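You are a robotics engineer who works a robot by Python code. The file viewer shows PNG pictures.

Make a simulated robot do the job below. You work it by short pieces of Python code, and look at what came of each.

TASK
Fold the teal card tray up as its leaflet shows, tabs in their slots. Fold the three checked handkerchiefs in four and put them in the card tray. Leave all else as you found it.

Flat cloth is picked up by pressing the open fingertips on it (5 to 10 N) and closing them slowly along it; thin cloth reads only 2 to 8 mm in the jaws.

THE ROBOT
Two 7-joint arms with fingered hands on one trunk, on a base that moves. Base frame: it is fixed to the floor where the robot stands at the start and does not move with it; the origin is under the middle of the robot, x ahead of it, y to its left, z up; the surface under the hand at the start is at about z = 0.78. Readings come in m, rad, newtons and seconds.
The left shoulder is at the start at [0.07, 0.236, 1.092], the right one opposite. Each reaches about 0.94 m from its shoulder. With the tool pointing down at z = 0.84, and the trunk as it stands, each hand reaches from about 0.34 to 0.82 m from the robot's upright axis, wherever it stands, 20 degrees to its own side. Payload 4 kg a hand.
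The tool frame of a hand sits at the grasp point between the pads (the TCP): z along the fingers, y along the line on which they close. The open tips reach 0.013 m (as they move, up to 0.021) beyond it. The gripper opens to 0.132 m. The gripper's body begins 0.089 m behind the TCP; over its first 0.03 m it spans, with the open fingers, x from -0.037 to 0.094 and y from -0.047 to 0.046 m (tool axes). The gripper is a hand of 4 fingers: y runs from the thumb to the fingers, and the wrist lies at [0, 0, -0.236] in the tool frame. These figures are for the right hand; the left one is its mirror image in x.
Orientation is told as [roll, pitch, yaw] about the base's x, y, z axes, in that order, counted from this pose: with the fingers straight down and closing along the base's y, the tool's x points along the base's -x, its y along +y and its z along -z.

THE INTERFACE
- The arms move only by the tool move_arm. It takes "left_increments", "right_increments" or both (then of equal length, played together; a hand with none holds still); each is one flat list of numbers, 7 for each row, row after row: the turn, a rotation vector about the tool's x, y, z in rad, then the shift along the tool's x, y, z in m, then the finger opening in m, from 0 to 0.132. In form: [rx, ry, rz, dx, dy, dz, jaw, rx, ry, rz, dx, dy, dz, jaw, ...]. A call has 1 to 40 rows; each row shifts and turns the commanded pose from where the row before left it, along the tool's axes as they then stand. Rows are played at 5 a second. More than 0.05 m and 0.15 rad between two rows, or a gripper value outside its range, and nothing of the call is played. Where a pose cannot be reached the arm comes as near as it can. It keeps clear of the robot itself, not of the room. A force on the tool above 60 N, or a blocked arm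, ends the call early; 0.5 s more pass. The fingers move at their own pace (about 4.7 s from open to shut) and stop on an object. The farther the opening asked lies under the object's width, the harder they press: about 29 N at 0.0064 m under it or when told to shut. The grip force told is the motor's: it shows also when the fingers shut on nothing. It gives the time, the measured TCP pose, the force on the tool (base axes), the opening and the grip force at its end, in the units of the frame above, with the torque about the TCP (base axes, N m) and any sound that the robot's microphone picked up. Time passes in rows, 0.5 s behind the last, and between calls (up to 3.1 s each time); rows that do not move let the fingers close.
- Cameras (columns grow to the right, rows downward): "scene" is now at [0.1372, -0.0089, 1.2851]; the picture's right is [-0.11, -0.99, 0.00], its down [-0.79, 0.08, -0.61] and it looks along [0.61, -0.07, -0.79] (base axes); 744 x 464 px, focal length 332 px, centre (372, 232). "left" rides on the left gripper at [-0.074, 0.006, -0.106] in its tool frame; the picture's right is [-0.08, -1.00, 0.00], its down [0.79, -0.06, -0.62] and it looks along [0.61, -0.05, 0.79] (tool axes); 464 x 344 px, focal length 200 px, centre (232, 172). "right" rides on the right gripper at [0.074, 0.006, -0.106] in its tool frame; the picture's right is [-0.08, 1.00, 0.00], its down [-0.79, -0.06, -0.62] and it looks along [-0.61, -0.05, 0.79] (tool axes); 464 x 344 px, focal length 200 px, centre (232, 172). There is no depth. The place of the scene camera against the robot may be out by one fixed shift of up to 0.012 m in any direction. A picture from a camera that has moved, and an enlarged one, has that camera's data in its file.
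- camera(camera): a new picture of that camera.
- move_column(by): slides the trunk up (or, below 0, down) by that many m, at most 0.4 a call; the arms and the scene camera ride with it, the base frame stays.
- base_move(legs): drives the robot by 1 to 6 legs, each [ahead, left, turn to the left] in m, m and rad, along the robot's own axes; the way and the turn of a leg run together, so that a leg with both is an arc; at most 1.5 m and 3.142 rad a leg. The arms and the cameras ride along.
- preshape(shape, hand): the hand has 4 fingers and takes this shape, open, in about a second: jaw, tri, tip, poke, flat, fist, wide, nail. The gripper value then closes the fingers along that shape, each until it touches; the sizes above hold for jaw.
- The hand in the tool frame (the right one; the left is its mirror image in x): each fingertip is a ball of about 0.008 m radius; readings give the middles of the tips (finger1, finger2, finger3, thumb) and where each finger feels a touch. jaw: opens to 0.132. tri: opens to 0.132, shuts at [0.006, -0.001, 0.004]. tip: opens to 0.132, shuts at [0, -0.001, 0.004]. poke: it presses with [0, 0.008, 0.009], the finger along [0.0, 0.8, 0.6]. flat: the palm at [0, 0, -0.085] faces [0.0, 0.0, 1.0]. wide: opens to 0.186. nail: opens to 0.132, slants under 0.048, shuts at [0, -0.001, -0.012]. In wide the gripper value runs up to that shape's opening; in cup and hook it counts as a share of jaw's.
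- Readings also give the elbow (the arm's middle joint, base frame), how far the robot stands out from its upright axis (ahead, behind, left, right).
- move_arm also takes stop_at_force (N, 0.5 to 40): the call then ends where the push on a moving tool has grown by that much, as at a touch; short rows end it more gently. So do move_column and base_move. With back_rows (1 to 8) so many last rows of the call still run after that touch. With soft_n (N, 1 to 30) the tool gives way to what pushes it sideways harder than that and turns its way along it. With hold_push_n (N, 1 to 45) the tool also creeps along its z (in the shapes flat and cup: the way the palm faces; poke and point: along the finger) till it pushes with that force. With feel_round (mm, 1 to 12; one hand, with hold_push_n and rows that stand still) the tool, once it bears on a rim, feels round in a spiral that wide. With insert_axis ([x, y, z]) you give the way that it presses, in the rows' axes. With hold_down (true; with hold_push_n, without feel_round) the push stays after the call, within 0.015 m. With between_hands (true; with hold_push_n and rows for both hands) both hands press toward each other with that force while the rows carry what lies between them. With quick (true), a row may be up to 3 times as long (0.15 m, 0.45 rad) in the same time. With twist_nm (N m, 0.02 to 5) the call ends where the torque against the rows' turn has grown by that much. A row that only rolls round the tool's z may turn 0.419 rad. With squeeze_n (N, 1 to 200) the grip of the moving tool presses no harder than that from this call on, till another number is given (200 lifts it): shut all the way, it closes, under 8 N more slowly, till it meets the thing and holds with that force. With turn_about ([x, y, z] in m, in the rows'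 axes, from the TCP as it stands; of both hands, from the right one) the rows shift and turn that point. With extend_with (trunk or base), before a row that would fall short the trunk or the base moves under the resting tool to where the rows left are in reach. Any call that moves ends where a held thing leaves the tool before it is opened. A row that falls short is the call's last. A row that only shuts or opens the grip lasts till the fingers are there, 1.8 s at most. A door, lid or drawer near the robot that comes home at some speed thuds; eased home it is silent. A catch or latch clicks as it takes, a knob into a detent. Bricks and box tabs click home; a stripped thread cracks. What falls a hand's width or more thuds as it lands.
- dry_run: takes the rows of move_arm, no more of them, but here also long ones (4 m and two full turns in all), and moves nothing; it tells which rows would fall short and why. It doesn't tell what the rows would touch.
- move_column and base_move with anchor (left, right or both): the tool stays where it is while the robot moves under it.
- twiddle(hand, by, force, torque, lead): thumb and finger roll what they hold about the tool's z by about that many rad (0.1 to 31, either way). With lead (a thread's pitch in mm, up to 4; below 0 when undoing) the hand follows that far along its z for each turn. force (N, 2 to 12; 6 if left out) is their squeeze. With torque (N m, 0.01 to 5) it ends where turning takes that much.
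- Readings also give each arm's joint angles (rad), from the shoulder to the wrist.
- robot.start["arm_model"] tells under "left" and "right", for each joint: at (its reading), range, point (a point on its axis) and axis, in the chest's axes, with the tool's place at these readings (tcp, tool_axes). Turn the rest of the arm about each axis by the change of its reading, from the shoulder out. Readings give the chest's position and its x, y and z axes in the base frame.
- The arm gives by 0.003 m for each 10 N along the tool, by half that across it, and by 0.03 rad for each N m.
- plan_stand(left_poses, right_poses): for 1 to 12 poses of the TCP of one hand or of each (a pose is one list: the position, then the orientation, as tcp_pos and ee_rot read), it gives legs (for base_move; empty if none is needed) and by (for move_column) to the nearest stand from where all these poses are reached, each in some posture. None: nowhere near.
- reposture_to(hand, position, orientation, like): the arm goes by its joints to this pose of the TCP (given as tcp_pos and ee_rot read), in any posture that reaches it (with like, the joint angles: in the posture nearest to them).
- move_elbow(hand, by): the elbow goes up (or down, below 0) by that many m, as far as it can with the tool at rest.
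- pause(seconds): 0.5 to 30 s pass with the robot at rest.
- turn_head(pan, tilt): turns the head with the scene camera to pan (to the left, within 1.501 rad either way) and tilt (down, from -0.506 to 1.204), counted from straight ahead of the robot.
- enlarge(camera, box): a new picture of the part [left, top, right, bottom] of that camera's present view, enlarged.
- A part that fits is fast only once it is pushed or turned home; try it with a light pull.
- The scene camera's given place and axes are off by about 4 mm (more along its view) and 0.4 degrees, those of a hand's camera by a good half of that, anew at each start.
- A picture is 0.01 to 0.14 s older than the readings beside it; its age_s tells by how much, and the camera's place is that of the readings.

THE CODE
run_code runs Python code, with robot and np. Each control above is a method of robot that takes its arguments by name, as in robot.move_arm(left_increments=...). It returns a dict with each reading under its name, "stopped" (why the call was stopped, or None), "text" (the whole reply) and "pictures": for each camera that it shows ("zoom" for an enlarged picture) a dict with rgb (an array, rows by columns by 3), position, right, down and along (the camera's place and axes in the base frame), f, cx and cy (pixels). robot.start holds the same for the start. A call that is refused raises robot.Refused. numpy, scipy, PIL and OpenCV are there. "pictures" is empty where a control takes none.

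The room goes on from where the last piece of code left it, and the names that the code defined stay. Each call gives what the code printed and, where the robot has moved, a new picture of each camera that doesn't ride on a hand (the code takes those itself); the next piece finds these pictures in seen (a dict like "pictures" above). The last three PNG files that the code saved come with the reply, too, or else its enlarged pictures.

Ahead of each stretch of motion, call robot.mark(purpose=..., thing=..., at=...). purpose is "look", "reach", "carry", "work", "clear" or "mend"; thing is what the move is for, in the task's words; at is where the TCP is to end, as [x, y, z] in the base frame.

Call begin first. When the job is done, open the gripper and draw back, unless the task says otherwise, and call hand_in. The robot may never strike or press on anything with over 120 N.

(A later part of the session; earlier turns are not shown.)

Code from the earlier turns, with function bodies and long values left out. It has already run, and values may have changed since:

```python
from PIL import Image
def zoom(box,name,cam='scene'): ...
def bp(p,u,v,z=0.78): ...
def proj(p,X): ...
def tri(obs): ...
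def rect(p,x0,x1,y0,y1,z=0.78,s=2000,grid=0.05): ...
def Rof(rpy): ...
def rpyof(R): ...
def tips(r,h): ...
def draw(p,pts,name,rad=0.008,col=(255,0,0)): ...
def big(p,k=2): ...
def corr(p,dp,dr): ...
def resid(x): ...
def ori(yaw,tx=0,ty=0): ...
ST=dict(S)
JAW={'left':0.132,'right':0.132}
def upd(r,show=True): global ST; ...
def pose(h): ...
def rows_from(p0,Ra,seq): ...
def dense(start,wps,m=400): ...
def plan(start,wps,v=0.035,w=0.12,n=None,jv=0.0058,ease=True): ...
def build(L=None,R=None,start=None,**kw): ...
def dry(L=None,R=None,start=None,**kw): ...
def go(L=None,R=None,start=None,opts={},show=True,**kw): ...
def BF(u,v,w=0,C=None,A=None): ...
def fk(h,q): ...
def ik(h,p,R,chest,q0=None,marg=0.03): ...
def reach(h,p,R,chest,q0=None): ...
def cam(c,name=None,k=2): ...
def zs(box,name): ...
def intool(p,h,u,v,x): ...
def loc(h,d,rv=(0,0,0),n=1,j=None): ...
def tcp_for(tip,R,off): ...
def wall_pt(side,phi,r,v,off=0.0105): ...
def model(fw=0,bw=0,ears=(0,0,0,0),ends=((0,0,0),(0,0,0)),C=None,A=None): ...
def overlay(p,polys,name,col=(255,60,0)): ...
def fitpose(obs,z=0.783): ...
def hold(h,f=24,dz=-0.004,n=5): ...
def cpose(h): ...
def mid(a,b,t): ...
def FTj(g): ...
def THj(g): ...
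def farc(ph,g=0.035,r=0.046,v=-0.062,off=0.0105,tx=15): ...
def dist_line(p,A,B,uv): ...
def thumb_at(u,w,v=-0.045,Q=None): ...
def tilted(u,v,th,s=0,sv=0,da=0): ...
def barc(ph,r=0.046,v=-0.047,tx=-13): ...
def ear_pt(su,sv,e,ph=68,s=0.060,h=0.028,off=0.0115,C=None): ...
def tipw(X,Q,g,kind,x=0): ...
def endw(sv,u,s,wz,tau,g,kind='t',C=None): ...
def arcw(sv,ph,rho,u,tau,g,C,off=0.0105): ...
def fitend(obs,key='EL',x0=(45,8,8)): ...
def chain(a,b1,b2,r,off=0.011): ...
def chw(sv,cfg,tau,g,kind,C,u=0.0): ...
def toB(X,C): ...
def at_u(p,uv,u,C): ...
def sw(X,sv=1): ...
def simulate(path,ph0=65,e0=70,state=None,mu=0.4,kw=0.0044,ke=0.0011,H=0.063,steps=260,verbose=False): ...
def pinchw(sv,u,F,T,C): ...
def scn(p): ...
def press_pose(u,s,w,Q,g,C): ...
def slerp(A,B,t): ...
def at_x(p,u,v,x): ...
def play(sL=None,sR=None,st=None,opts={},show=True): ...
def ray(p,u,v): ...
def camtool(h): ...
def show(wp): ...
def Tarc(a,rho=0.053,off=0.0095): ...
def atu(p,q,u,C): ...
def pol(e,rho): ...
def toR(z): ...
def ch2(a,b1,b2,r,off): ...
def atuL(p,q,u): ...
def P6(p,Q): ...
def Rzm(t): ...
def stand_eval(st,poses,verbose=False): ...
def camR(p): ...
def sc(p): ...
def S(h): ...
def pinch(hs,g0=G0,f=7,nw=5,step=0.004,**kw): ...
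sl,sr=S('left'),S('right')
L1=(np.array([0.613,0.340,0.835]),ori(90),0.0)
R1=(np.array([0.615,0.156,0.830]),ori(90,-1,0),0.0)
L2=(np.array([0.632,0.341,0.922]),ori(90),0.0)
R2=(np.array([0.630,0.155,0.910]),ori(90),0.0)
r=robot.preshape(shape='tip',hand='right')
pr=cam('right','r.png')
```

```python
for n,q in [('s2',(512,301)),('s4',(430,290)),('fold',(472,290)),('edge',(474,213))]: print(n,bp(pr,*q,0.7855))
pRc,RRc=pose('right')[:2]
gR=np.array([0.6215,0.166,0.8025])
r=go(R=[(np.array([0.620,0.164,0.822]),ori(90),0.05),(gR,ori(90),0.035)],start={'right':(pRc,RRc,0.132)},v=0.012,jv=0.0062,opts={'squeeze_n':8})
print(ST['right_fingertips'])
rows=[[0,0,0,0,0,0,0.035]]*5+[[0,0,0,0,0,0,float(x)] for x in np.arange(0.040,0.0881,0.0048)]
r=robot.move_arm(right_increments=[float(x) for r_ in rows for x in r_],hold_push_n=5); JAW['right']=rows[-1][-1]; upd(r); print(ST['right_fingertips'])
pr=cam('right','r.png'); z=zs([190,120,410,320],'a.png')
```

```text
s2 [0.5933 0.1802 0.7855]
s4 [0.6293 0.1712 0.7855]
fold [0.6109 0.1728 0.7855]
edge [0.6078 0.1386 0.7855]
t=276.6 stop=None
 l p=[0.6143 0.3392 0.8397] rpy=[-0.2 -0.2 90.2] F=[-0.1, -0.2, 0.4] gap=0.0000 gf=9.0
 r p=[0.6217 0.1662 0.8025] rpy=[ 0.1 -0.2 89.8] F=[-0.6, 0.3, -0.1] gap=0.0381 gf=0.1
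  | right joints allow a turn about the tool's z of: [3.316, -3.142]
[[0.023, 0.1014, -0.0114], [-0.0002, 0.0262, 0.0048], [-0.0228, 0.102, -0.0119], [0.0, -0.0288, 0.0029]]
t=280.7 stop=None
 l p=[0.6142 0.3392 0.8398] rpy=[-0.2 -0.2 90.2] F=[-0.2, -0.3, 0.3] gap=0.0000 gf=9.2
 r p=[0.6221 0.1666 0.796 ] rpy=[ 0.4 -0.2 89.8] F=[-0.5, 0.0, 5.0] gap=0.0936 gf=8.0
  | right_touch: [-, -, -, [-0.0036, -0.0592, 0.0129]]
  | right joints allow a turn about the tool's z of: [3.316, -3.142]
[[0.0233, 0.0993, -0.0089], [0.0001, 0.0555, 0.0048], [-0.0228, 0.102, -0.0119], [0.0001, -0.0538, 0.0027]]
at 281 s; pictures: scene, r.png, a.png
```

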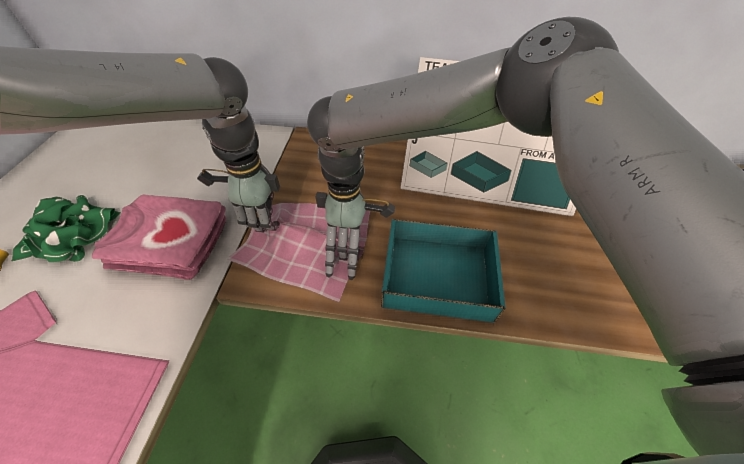

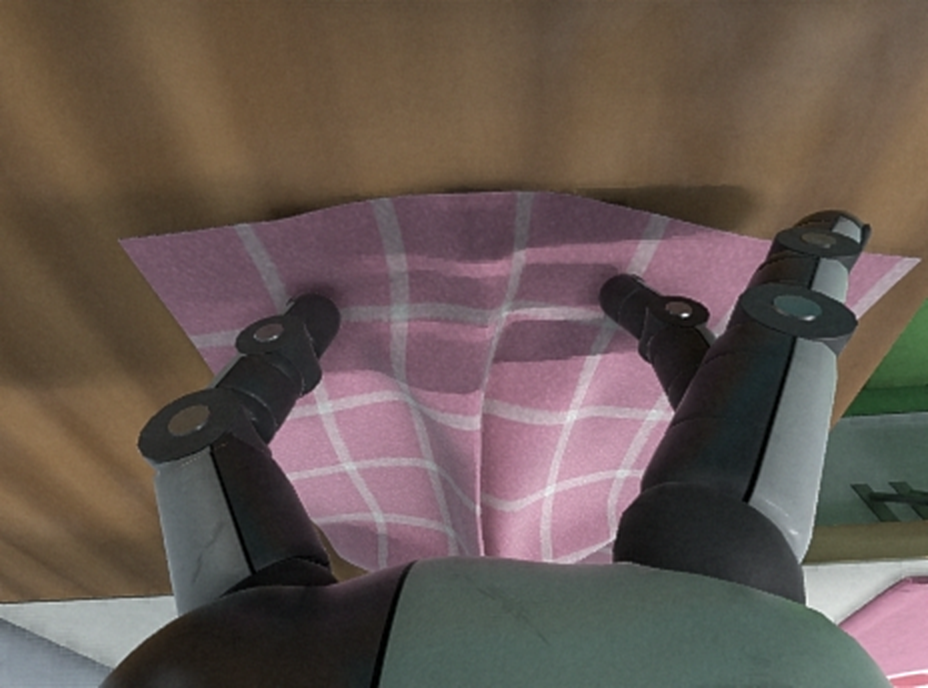

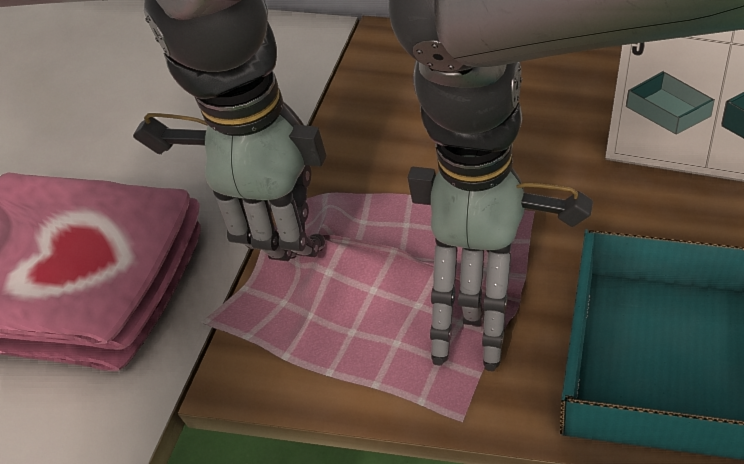

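```python
for n,q in [('s2',(622,314)),('s3',(505,314)),('s4',(399,311)),('edge',(525,193)),('near c',(921,259)),('far c',(118,240))]: print(n,bp(pr,*q,0.7845))
pRc,RRc=cpose('right')[:2]; print(pRc)
xm=bp(pr,505,314,0.7845)[0]-0.003
gR=np.array([xm,0.162,0.8005]); Qg=ori(90,-1.5,0)
s0=(np.array([0.621,0.166,0.806]),RRc,0.090)
sR=[(mid(pRc,s0[0],0.6),RRc,0.092),s0]+plan(s0,[(np.array([xm+0.002,0.163,0.808]),Qg,0.056),(gR,Qg,0.048)],ease=False,v=0.008)
r=play(None,sR,{'right':(pRc,RRc,0.09)},show=False)
print(pose('right')[0],ST['right_finger_gap'],ST['right_fingertips'])
pr=cam('right','r.png')
```

```text
s2 [0.5662 0.1766 0.7845]
s3 [0.6076 0.1731 0.7845]
s4 [0.6448 0.1687 0.7845]
edge [0.6011 0.1314 0.7845]
near c [0.4734 0.1629 0.7845]
far c [0.7267 0.1354 0.7845]
[0.6222 0.1666 0.7938]
[0.6039 0.1619 0.7998] 0.0482 [[0.0228, 0.1024, -0.012], [-0.0003, 0.0305, 0.0053], [-0.023, 0.1019, -0.0109], [0.0008, -0.0339, 0.0039]]
at 284 s; pictures: scene, r.png
```

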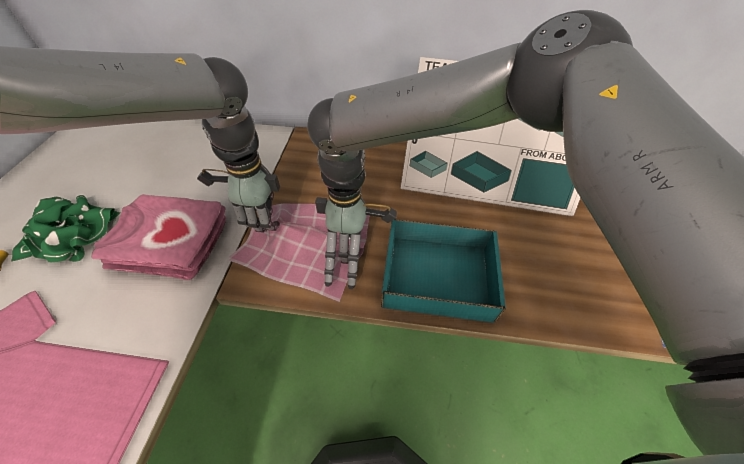

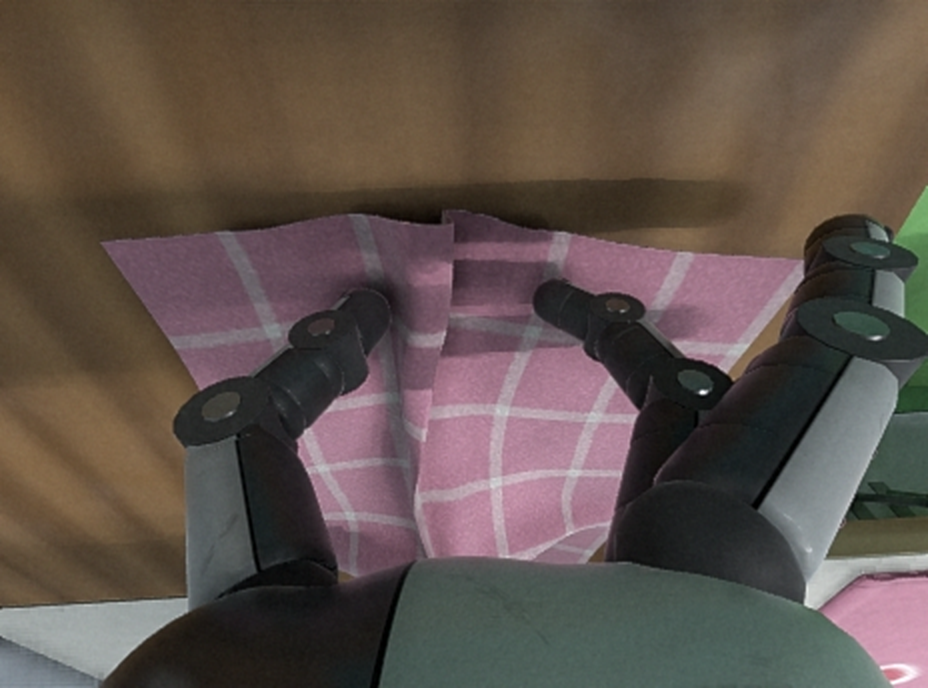

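```python
r=pinch(['right'],g0=0.048,f=7,nw=4,step=0.004,squeeze_n=8)
print(ST['right_fingertips'])
pr=cam('right','r.png'); zoom([150,85,320,211],'b.png','right'); z=zs([215,170,395,320],'a.png')
```

```text
t=290.1 stop=None
 l p=[0.6141 0.3392 0.8399] rpy=[-0.2 -0.2 90.2] F=[0.1, -0.6, 0.3] gap=0.0000 gf=8.6
 r p=[0.6055 0.1622 0.7957] rpy=[ 0.7  0.  90.1] F=[2.1, 0.2, 8.0] gap=0.0091 gf=8.1
  | right_touch: [-, -, -, [-0.003, -0.0143, 0.0128]]
  | right joints allow a turn about the tool's z of: [3.142, -3.316]
[[0.0234, 0.0775, 0.0033], [-0.0005, 0.005, 0.0038], [-0.0233, 0.0812, 0.0026], [0.0001, -0.0126, 0.0021]]
at 290 s; pictures: scene, r.png, b.png, a.png
```

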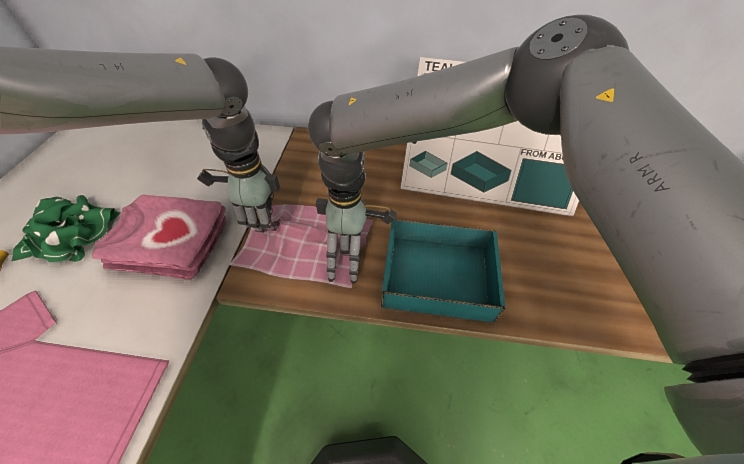

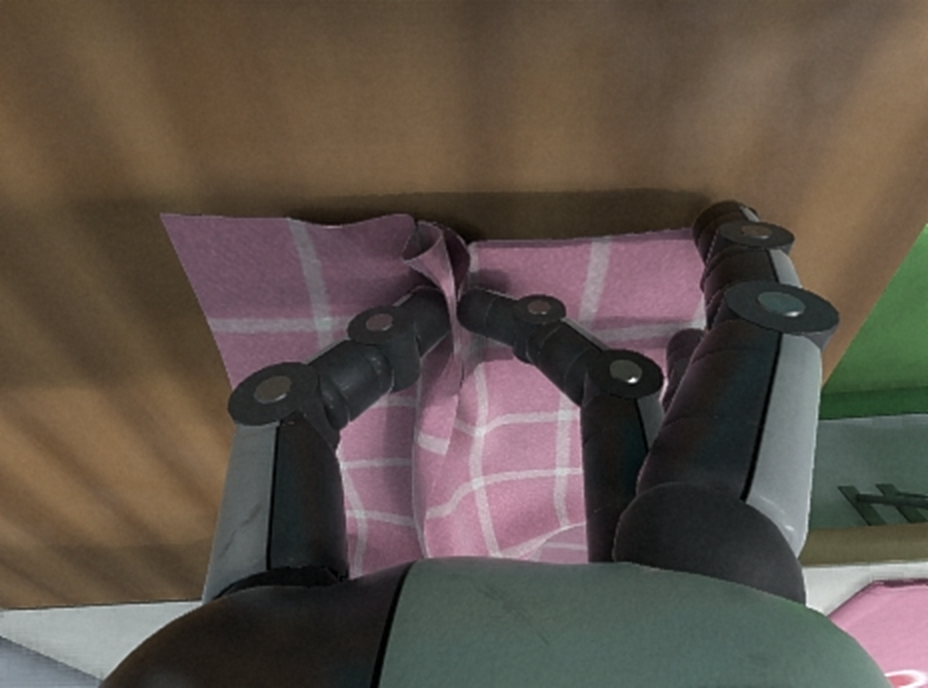

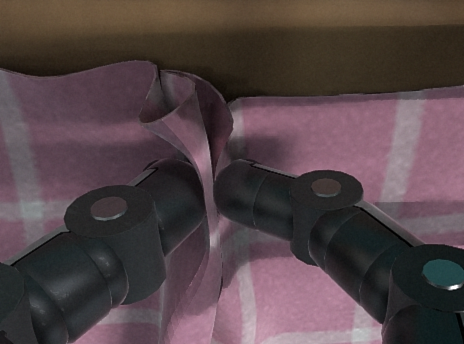

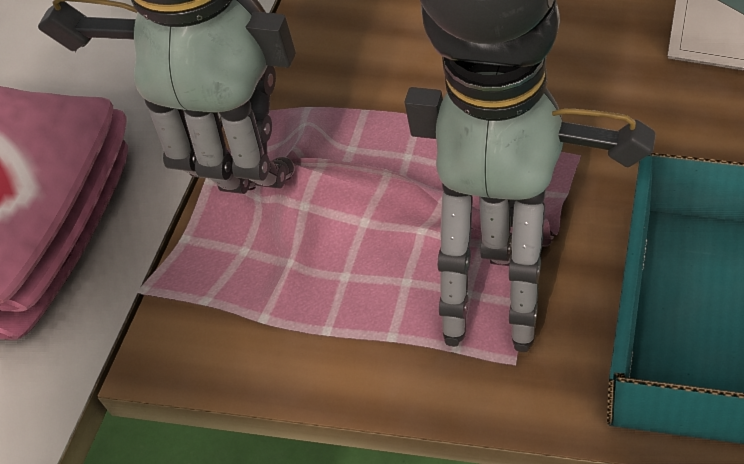

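```python
print(bp(pr,160,213,0.7845),bp(pr,597,240,0.7845))
sl,sr=S('left'),S('right')
L1=(np.array([0.615,0.340,0.855]),ori(90),0.0); R1=(np.array([0.612,0.159,0.835]),ori(90),0.0)
L2=(np.array([0.632,0.341,0.922]),ori(90),0.0); R2=(np.array([0.630,0.156,0.903]),ori(90),0.0)
robot.mark(purpose='work',thing='pink checked handkerchief, first fold',at=[float(x) for x in L2[0]])
sL=plan(sl,[L1],n=7,ease=False); sR=plan(sr,[R1],n=7,ease=False)
sL+=plan(L1,[L2],n=7,ease=False); sR+=plan(R1,[R2],n=7,ease=False)
r=play(sL,sR,{'left':sl,'right':sr})
print(ST['left_fingertips'],ST['right_fingertips'])
pr=cam('right','r.png'); pl=cam('left','l.png'); z=zs([190,120,410,320],'a.png')
```

```text
[0.692  0.1238 0.7845] [0.5622 0.1428 0.7845]
t=293.4 stop=None
 l p=[0.6313 0.3403 0.9225] rpy=[-0.1 -0.2 90.2] F=[-0.3, -0.5, 0.2] gap=0.0000 gf=8.5
 r p=[0.6295 0.1557 0.9025] rpy=[ 0.5  0.1 90.3] F=[-0.5, 0.5, -0.1] gap=0.0086 gf=8.1
  | left joints allow a turn about the tool's z of: [2.269, -4.014]
  | right joints allow a turn about the tool's z of: [3.142, -3.316]
[[-0.0233, 0.0013, 0.0027], [-0.0008, 0.0103, 0.0071], [0.0228, 0.0019, 0.0025], [0.0004, -0.0053, 0.0039]] [[0.0231, 0.0767, 0.0044], [-0.0005, 0.005, 0.0038], [-0.0225, 0.0776, 0.004], [-0.0001, -0.0119, 0.0023]]
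at 295 s; pictures: scene, r.png, l.png, a.png
```

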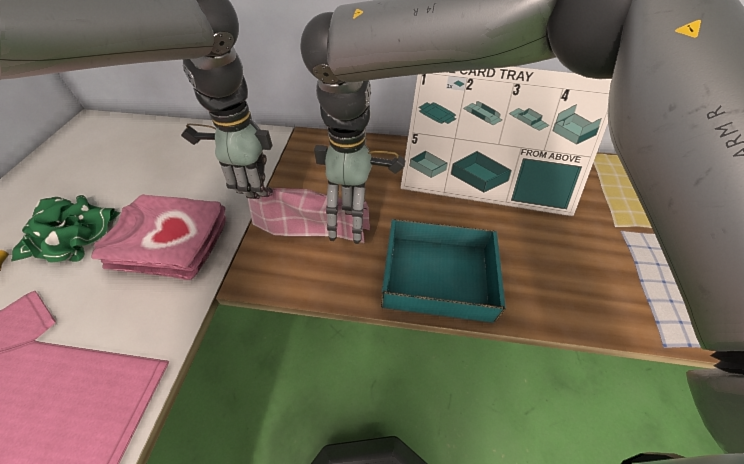

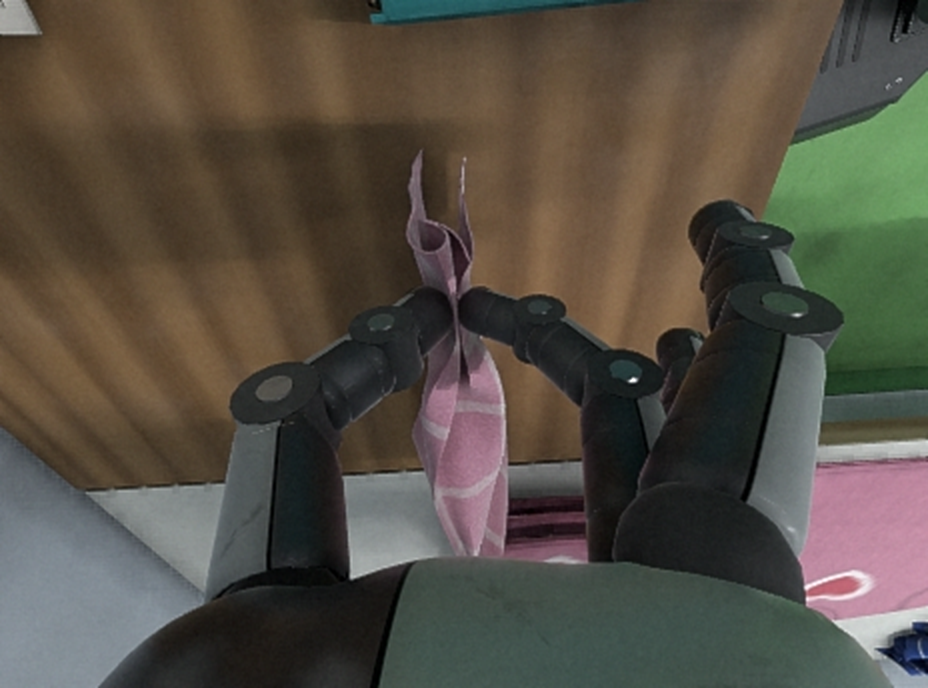

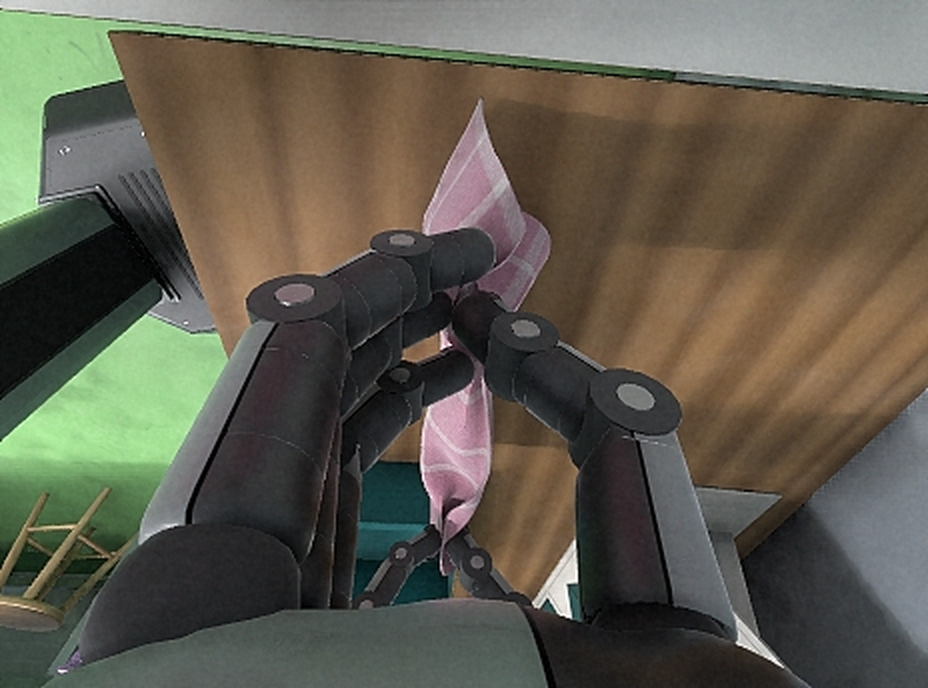

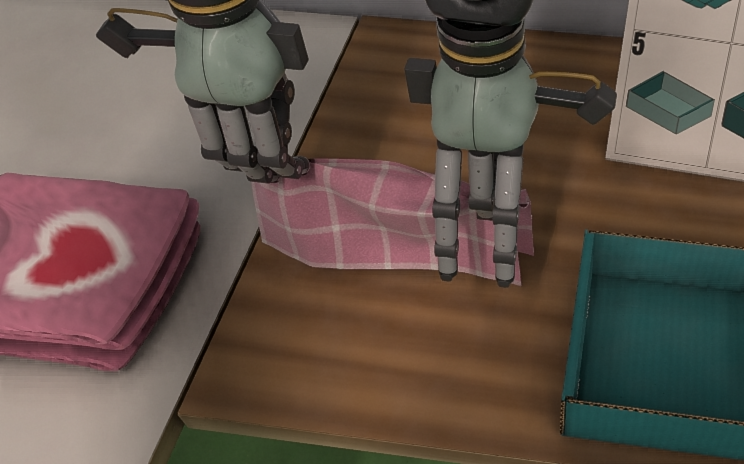

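```python
zR=toR(z); zL=dict(z); zL['position']=np.array(z['position'])+np.array([0,-0.003,0.0015])
print(tri([(zR,533,255),(pr,421,150)])); print(tri([(zR,520,284),(pr,465,157)])); print(tri([(zL,262,241),(pl,481,100)]))
print(at_x(z,312,266,0.625),at_x(z,400,268,0.625),at_x(z,385,161,0.632))
```

```text
(array([0.6456, 0.123 , 0.8153]), [np.float64(0.0003442976722276269), np.float64(0.00034429767222761626)])
(array([0.6264, 0.1327, 0.7925]), [np.float64(0.0003480323664014016), np.float64(0.00034803236640136527)])
(array([0.6351, 0.3879, 0.7966]), [np.float64(0.002073402170456067), np.float64(0.0020734021704561147)])
[0.625  0.3426 0.7752] [0.625  0.2499 0.7907] [0.632  0.2447 0.9305]
at 295 s; pictures: none, as the robot has not moved
```

```python
sl,sr=S('left'),S('right')
Lw=[(np.array([0.600,0.341,0.905]),ori(90,6,0),0.0),(np.array([0.560,0.341,0.872]),ori(90,15,0),0.0),(np.array([0.525,0.341,0.838]),ori(90,24,0),0.0),(np.array([0.503,0.341,0.810]),ori(90,30,0),0.0)]
Rw=[(np.array([0.602,0.156,0.888]),ori(90,6,0),0.0),(np.array([0.567,0.156,0.860]),ori(90,15,0),0.0),(np.array([0.538,0.156,0.833]),ori(90,24,0),0.0),(np.array([0.520,0.156,0.812]),ori(90,30,0),0.0)]
d=dry(L=Lw,R=Rw,start={'left':sl,'right':sr})
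if 'every row is in reach' in d['text']:
    robot.mark(purpose='work',thing='pink checked handkerchief, lay the first fold down',at=[float(x) for x in Lw[-1][0]])
    r=go(L=Lw,R=Rw,start={'left':sl,'right':sr},v=0.014)
    pr=cam('right','r.png'); pl=cam('left','l.png'); z=zs([190,170,410,330],'a.png')
```

```text
7 rows: every row is in reach
left fingertips at the last pose, as now bent (base frame): [[0.504, 0.365, 0.807], [0.497, 0.342, 0.799], [0.503, 0.319, 0.807], [0.509, 0.342, 0.81]]
right fingertips at the last pose, as now bent (base frame): [[0.456, 0.134, 0.769], [0.518, 0.157, 0.806], [0.455, 0.18, 0.768], [0.532, 0.156, 0.815]]
t=298.6 stop=None
 l p=[0.5028 0.3417 0.8101] rpy=[-29.9   0.2  90. ] F=[-0.1, -0.4, 0.3] gap=0.0000 gf=8.9
 r p=[0.5191 0.1569 0.8277] rpy=[-26.9  -0.1  90.4] F=[3.0, -5.6, 43.9] gap=0.0086 gf=8.2
  | right_touch: [[0.0203, 0.0768, 0.0122], -, [-0.0263, 0.0716, 0.0137], -]
  | left joints allow a turn about the tool's z of: [2.269, -3.84]
  | right joints allow a turn about the tool's z of: [2.269, -2.443]
at 299 s; pictures: scene, r.png, l.png, a.png
```

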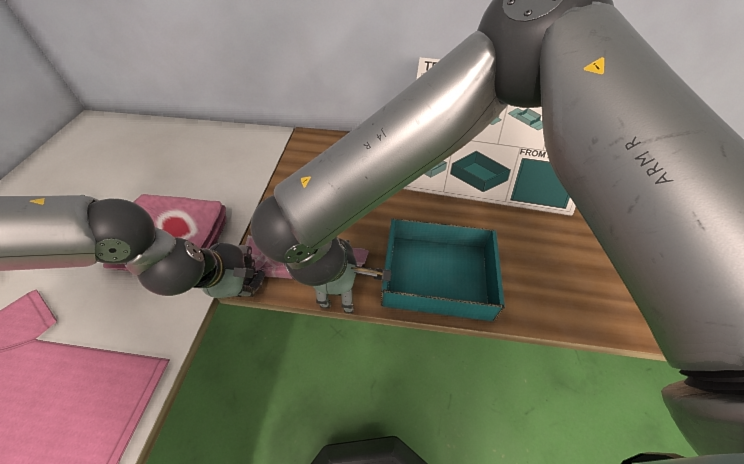

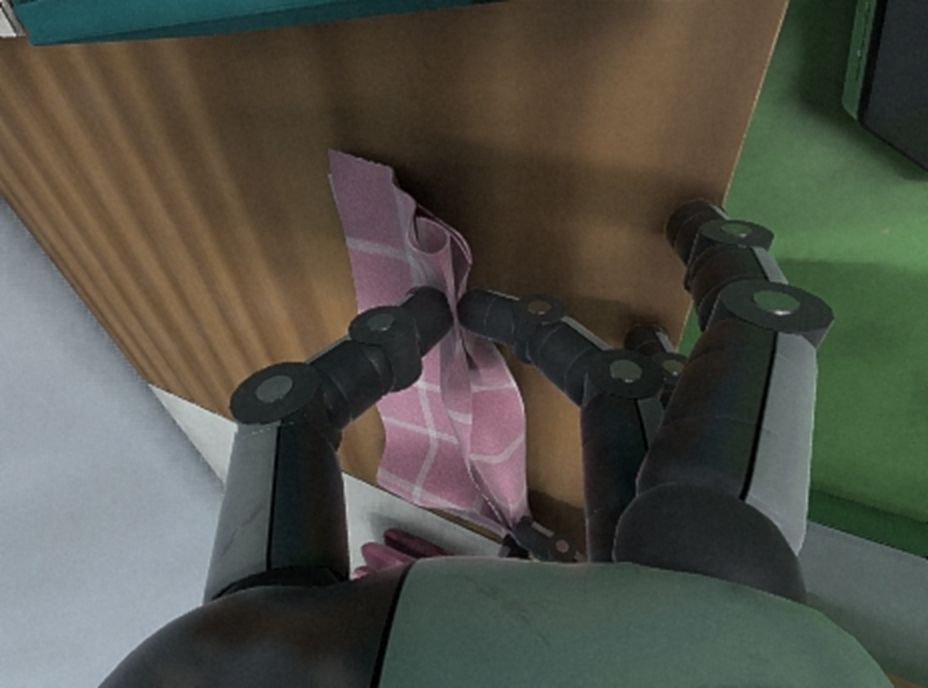

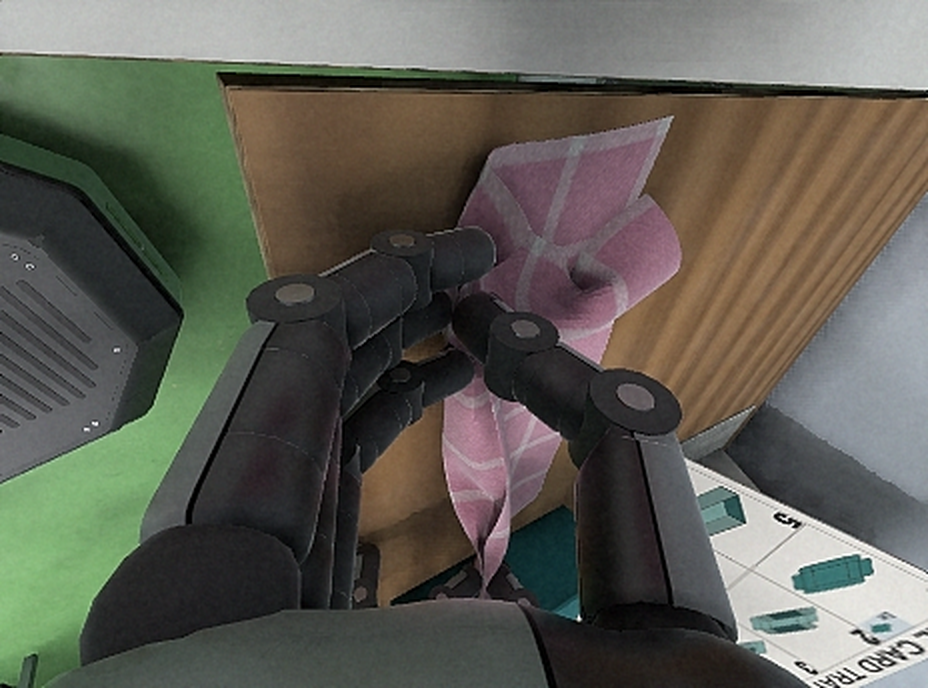

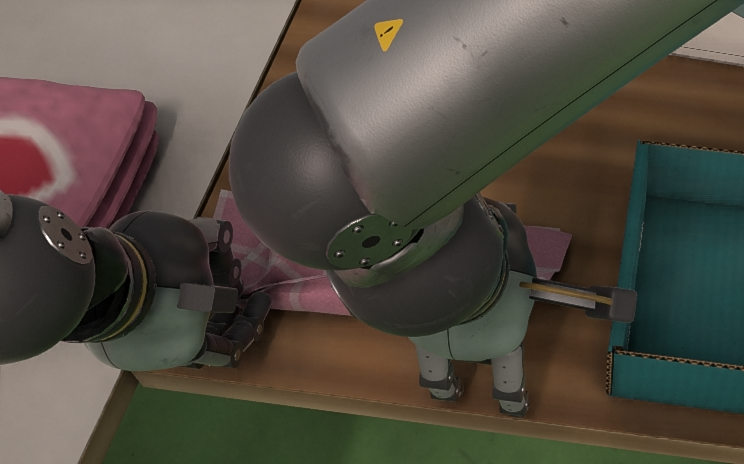

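```python
robot.mark(purpose='mend',thing='pink checked handkerchief, lift the spare fingers off the table',at=[0.52,0.156,0.835])
rows=list(np.array(loc('right',np.array([0,0,0.023]),n=2,j=0.0)).ravel())
r=robot.move_arm(right_increments=[float(x) for x in rows]); upd(r)
pr=cam('right','r.png'); zoom([210,40,360,190],'b.png','left'); zoom([140,60,290,290],'c.png','right')
```

```text
t=299.5 stop=None
 l p=[0.5034 0.3431 0.8109] rpy=[-29.9   0.2  90. ] F=[0.0, -0.6, 0.3] gap=0.0000 gf=8.9
 r p=[0.5181 0.1571 0.8341] rpy=[-30.2   0.3  89.7] F=[-0.3, 0.0, -0.1] gap=0.0086 gf=8.2
  | right joints allow a turn about the tool's z of: [2.269, -2.618]
at 300 s; pictures: scene, r.png, b.png, c.png
```

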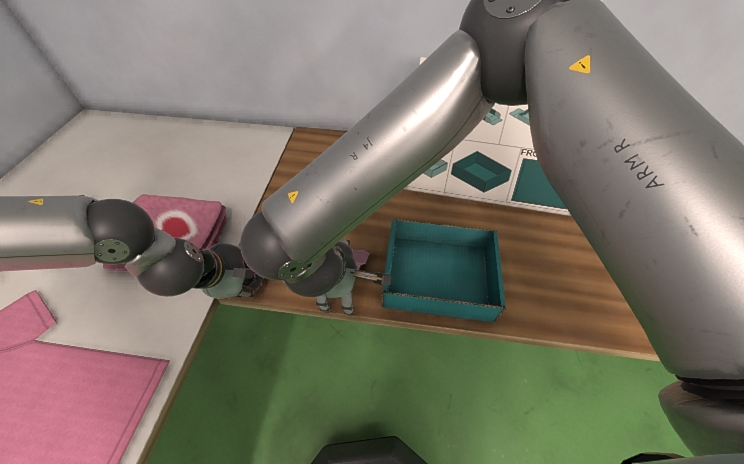

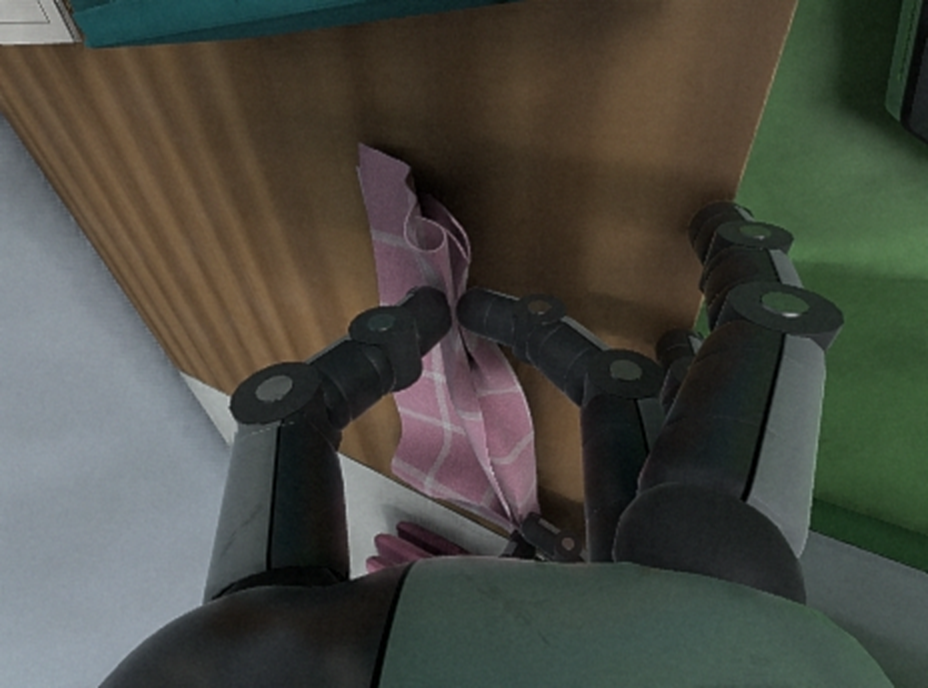

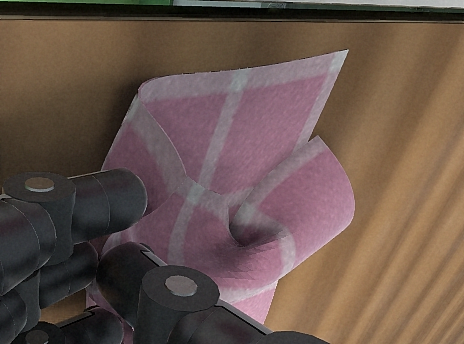

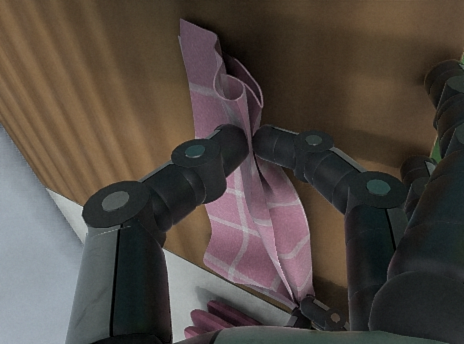

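```python
sl,sr=S('left'),S('right')
Lw=[(sl[0]+[-0.008,0,0.003],ori(90,30,0),0.022),(sl[0]+[-0.022,0,0.011],ori(90,28,0),0.05),(np.array([0.480,0.348,0.86]),ori(90,18,0),0.056),(np.array([0.50,0.36,0.90]),ori(90,5,0),0.056)]
Rw=[(sr[0]+[-0.010,0,0.001],ori(90,30,0),0.024),(sr[0]+[-0.028,0,0.004],ori(90,28,0),0.055),(np.array([0.482,0.150,0.875]),ori(90,18,0),0.06),(np.array([0.50,0.135,0.915]),ori(90,5,0),0.06)]
d=dry(L=Lw[:2],R=Rw[:2],start={'left':sl,'right':sr})
sL=plan(sl,Lw[:2],n=10,ease=False)+plan(Lw[1],Lw[2:],n=6); sR=plan(sr,Rw[:2],n=10,ease=False)+plan(Rw[1],Rw[2:],n=6)
for i in (2,4,6,9):
    P_,Q_,g_=sR[i]; print(i,round(g_,3),[(P_+Q_@np.array(t)).round(3) for t in ([0,0.078,0.004],[0,0.101,-0.012],[0,g_/2+0.007,0.005])], (sL[i][0]+sL[i][1]@FTj(sL[i][2])).round(3))
```

```text
12 rows: every row is in reach
left fingertips at the last pose, as now bent (base frame): [[0.481, 0.365, 0.818], [0.474, 0.342, 0.81], [0.48, 0.319, 0.817], [0.486, 0.342, 0.821]]
right fingertips at the last pose, as now bent (base frame): [[0.425, 0.134, 0.798], [0.488, 0.156, 0.833], [0.425, 0.18, 0.798], [0.503, 0.156, 0.842]]
2 0.017 [array([0.446, 0.157, 0.792]), array([0.418, 0.157, 0.795]), array([0.501, 0.157, 0.823])] [0.487 0.343 0.801]
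4 0.028 [array([0.44 , 0.157, 0.793]), array([0.412, 0.157, 0.796]), array([0.491, 0.157, 0.821])] [0.479 0.343 0.8  ]
6 0.039 [array([0.433, 0.157, 0.795]), array([0.406, 0.157, 0.798]), array([0.479, 0.157, 0.819])] [0.469 0.343 0.8  ]
9 0.055 [array([0.423, 0.157, 0.798]), array([0.395, 0.157, 0.801]), array([0.462, 0.157, 0.817])] [0.455 0.343 0.802]
at 300 s; pictures: scene
```

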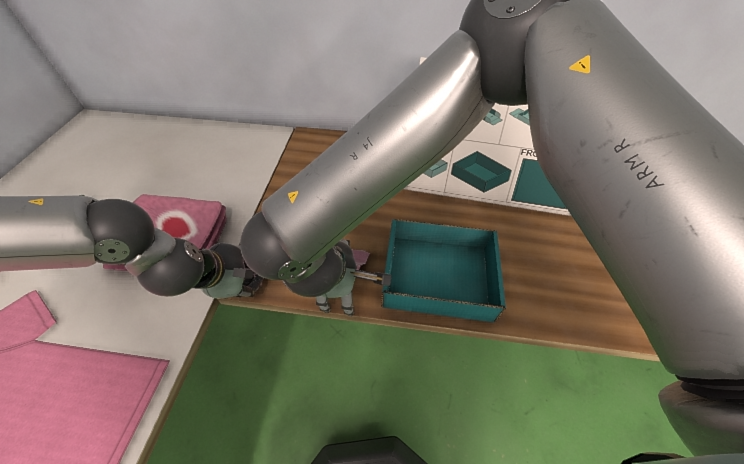

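```python
d=dry(L=Lw,R=Rw,start={'left':sl,'right':sr})
if 'every row is in reach' in d['text']:
    robot.mark(purpose='clear',thing='pink checked handkerchief',at=[float(x) for x in Lw[-1][0]])
    r=play(sL,sR,{'left':sl,'right':sr})
    pr=cam('right','r.png'); pl=cam('left','l.png'); z=zs([190,170,410,330],'a.png')
```

```text
15 rows: every row is in reach
left fingertips at the last pose, as now bent (base frame): [[0.499, 0.382, 0.896], [0.489, 0.359, 0.891], [0.497, 0.336, 0.896], [0.504, 0.358, 0.897]]
right fingertips at the last pose, as now bent (base frame): [[0.424, 0.111, 0.904], [0.496, 0.134, 0.911], [0.424, 0.157, 0.904], [0.514, 0.134, 0.914]]
t=304.0 stop=None
 l p=[0.4993 0.3583 0.8995] rpy=[-5.2 -0.1 90. ] F=[-0.1, -0.4, 0.6] gap=0.0543 gf=0.0
 r p=[0.5002 0.1343 0.9141] rpy=[-5.1 -0.3 90.2] F=[-0.6, 0.6, -0.2] gap=0.0591 gf=0.0
  | left joints allow a turn about the tool's z of: [2.443, -3.665]
  | right joints allow a turn about the tool's z of: [2.618, -3.665]
at 304 s; pictures: scene, r.png, l.png, a.png
```

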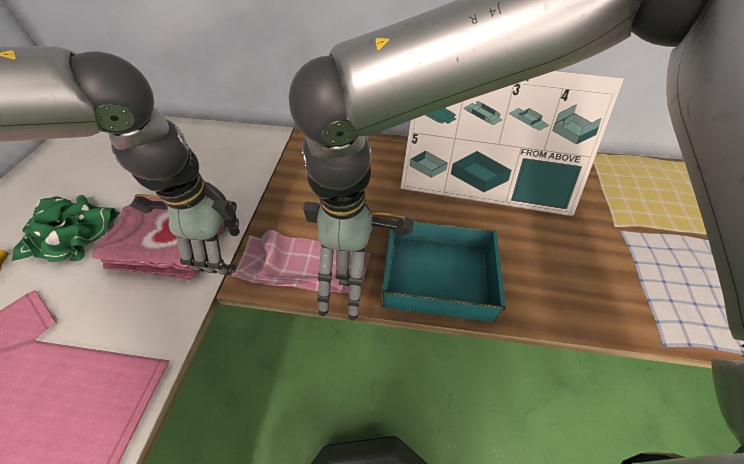

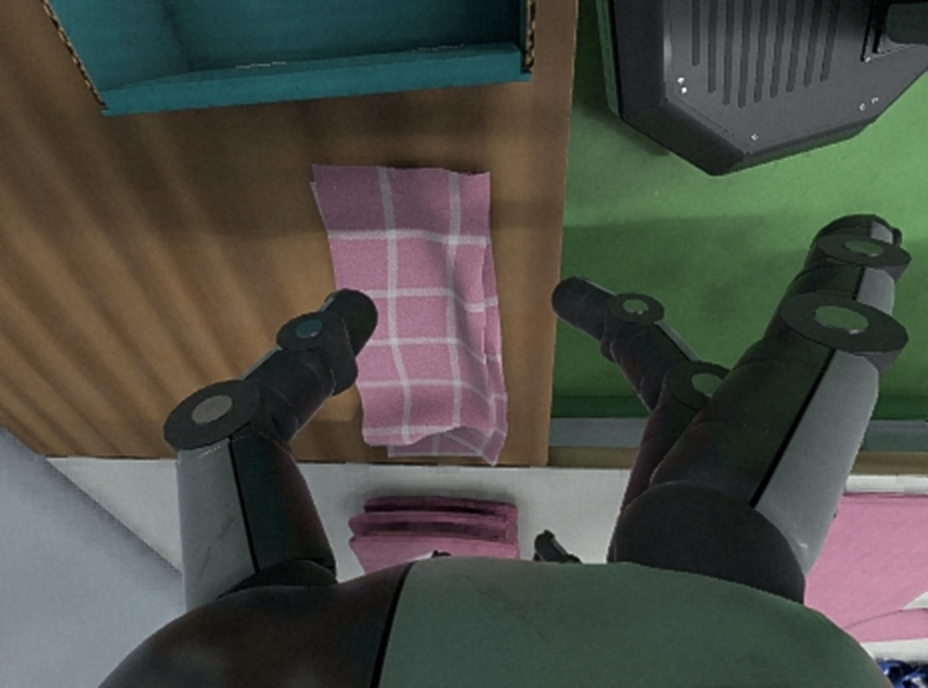

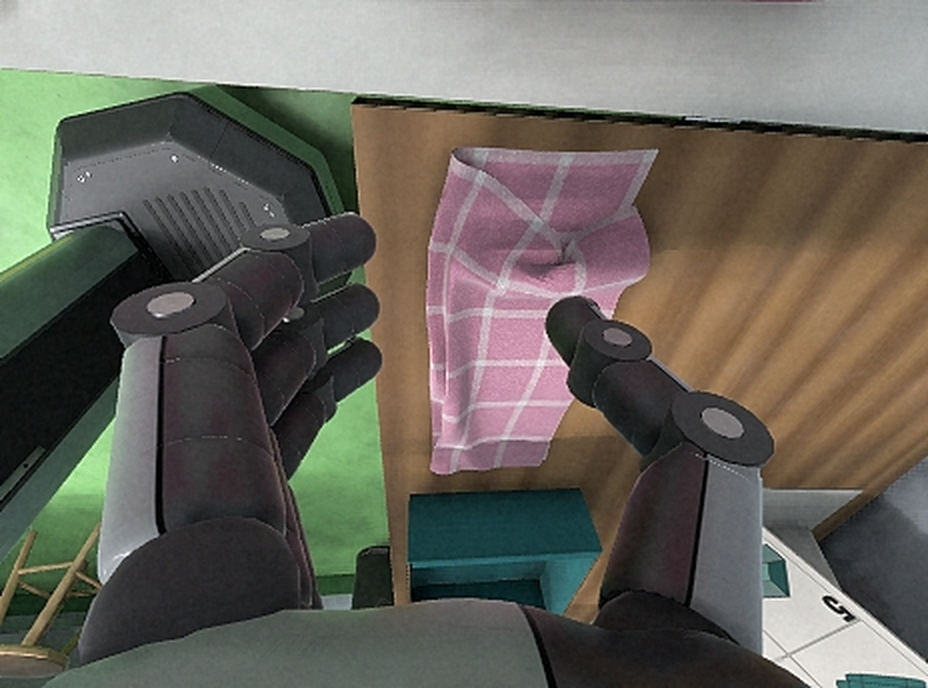

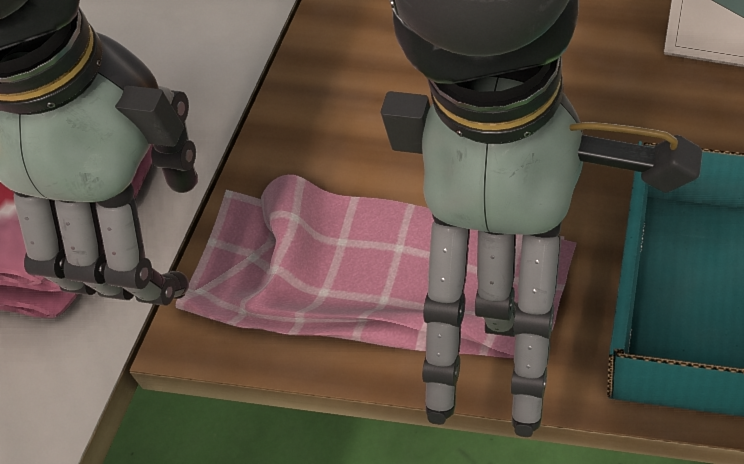

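```python
zl=zoom([205,65,345,169],'a.png','left'); z=zs([228,215,318,290],'b.png')
Image.fromarray(np.hstack([rect(pl,0.45,0.68,0.09,0.42,z=0.786,s=2200,grid=0.02),rect(pr,0.45,0.68,0.09,0.42,z=0.787,s=2200,grid=0.02)])).save('c.png')
```

```text
at 304 s; pictures: a.png, b.png, c.png
```

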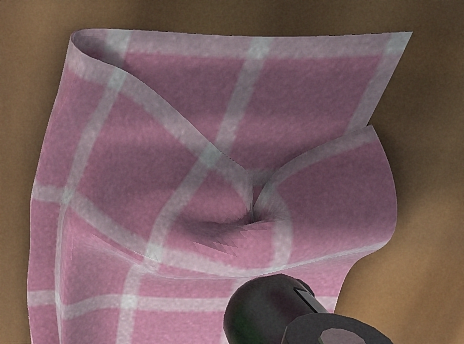

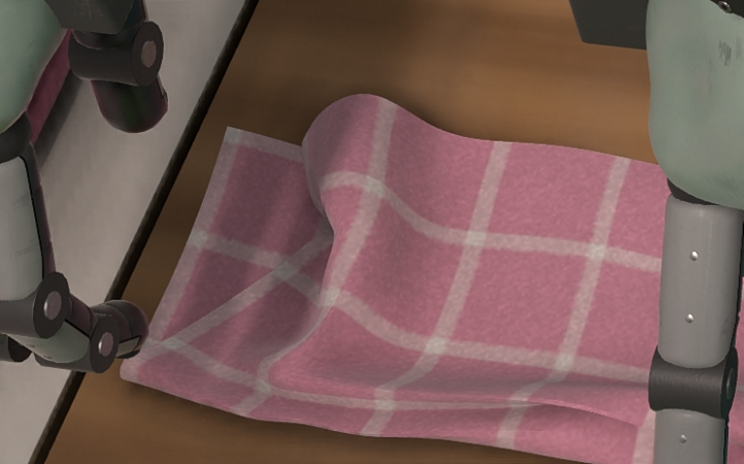

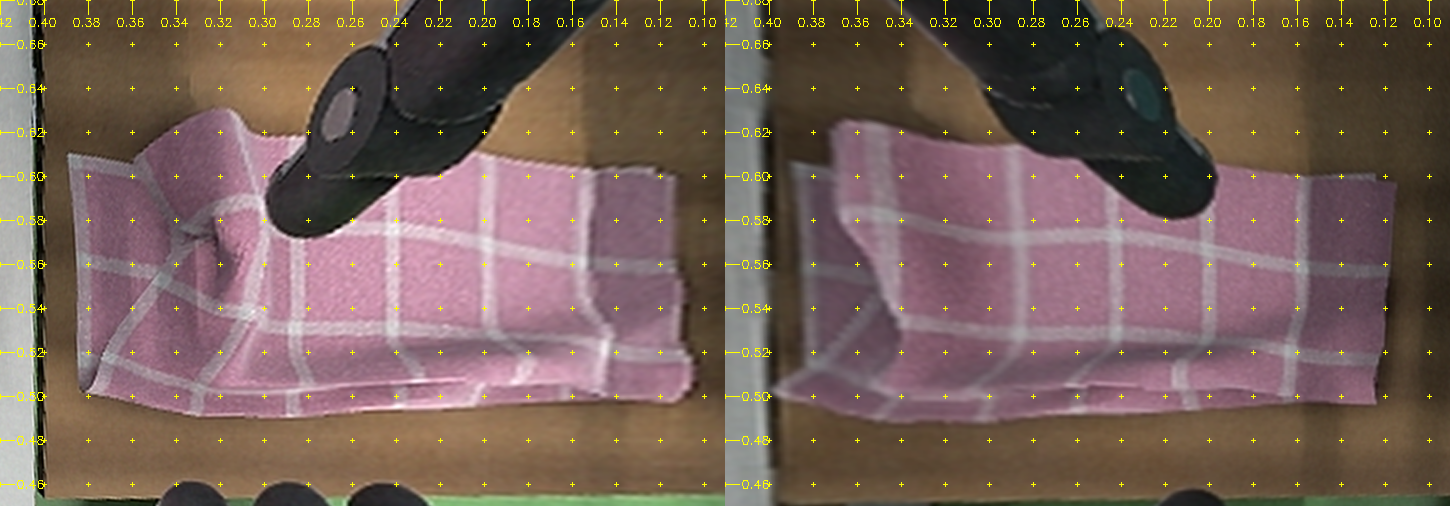

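```python
sl,sr=S('left'),S('right')
Qg=ori(180,0,-1.5); print(Qg[:,1],Qg[:,2])
gR=np.array([0.553,0.251,0.8045])
Rw=[(np.array([0.535,0.21,0.885]),ori(150),0.055),(gR+[0,0,0.035],ori(177,0,-1),0.052),(gR,Qg,0.052)]
Lw=[(np.array([0.485,0.44,0.925]),ori(90),0.056)]
d=dry(L=Lw,R=Rw,start={'left':sl,'right':sr})
Rw2=Rw+[(np.array([0.553,0.251,0.93]),ori(180),0.05),(np.array([0.56,0.15,0.995]),ori(180),0.05),(np.array([0.567,-0.11,0.99]),ori(180),0.05),(np.array([0.567,-0.112,0.91]),ori(180),0.05),(np.array([0.567,-0.004,0.83]),ori(180,0,-12),0.05)]
d=dry(R=Rw2,start={'right':sr})
```

```text
[-0.     -0.9997  0.0262] [ 0.     -0.0262 -0.9997]
16 rows: every row is in reach
left fingertips at the last pose, as now bent (base frame): [[0.449, 0.464, 0.92], [0.449, 0.441, 0.92], [0.449, 0.418, 0.919], [0.522, 0.441, 0.921]]
right fingertips at the last pose, as now bent (base frame): [[0.576, 0.148, 0.821], [0.553, 0.212, 0.801], [0.53, 0.148, 0.82], [0.554, 0.289, 0.8]]
37 rows: every row is in reach
right fingertips at the last pose, as now bent (base frame): [[0.59, -0.103, 0.865], [0.567, -0.043, 0.834], [0.544, -0.103, 0.864], [0.567, 0.033, 0.819]]
at 304 s; pictures: scene
```

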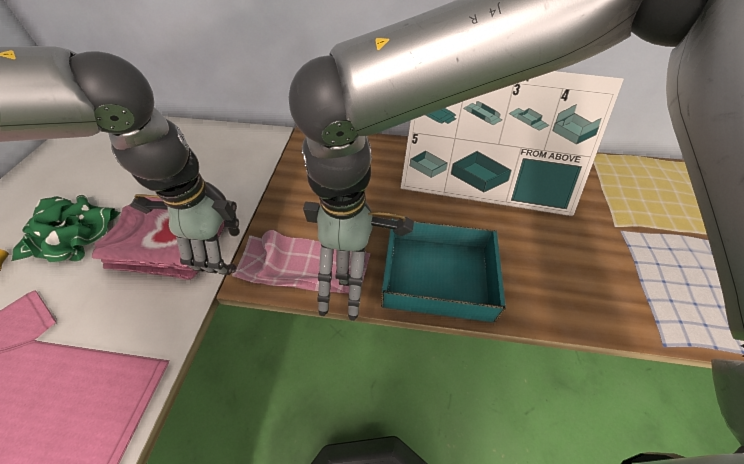

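```python
robot.mark(purpose='reach',thing='pink checked handkerchief, middle of the doubled strip',at=[float(x) for x in gR])
sL=plan(sl,Lw,n=7); sR=plan(sr,Rw,v=0.022,w=0.13)
r=play(sL,sR,{'left':sl,'right':sr})
pr=cam('right','r0.png')
robot.mark(purpose='work',thing='pink checked handkerchief, pinch up the second fold',at=[float(x) for x in gR-[0,0,0.006]])
r=pinch(['right'],g0=0.052,f=9,nw=5,step=0.004,squeeze_n=8)
print(ST['right_fingertips'])
pr=cam('right','r.png'); z=zs([215,190,395,320],'a.png')
```

```text
t=308.1 stop=None
 l p=[0.4855 0.4403 0.9238] rpy=[ 0.   0.2 89.9] F=[0.0, -0.3, 0.5] gap=0.0543 gf=0.2
 r p=[0.5536 0.2509 0.8048] rpy=[  1.7  -0.1 179.8] F=[-0.3, 0.3, -0.3] gap=0.0522 gf=0.1
  | left joints allow a turn about the tool's z of: [2.094, -3.84]
  | right joints allow a turn about the tool's z of: [4.712, -1.92]
t=311.9 stop=stopped in row 13 (right hand): the held thing left the tool; the commanded pose is now the measured one
 l p=[0.4857 0.44   0.9239] rpy=[ 0.   0.2 89.9] F=[0.0, -0.4, 0.4] gap=0.0543 gf=0.0
 r p=[0.5546 0.2523 0.7955] rpy=[  1.   -0.1 179.8] F=[-0.3, 0.3, -0.2] gap=0.0160 gf=8.1
  | right joints allow a turn about the tool's z of: [4.712, -1.92]
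  | stopped in row 13 (right hand): the held thing left the tool; the commanded pose is now the measured one
[[0.0229, 0.0898, -0.0021], [0.0006, 0.0049, 0.001], [-0.0229, 0.0898, -0.0015], [0.0, -0.0141, 0.0012]]
at 312 s; pictures: scene, r0.png, r.png, a.png
```

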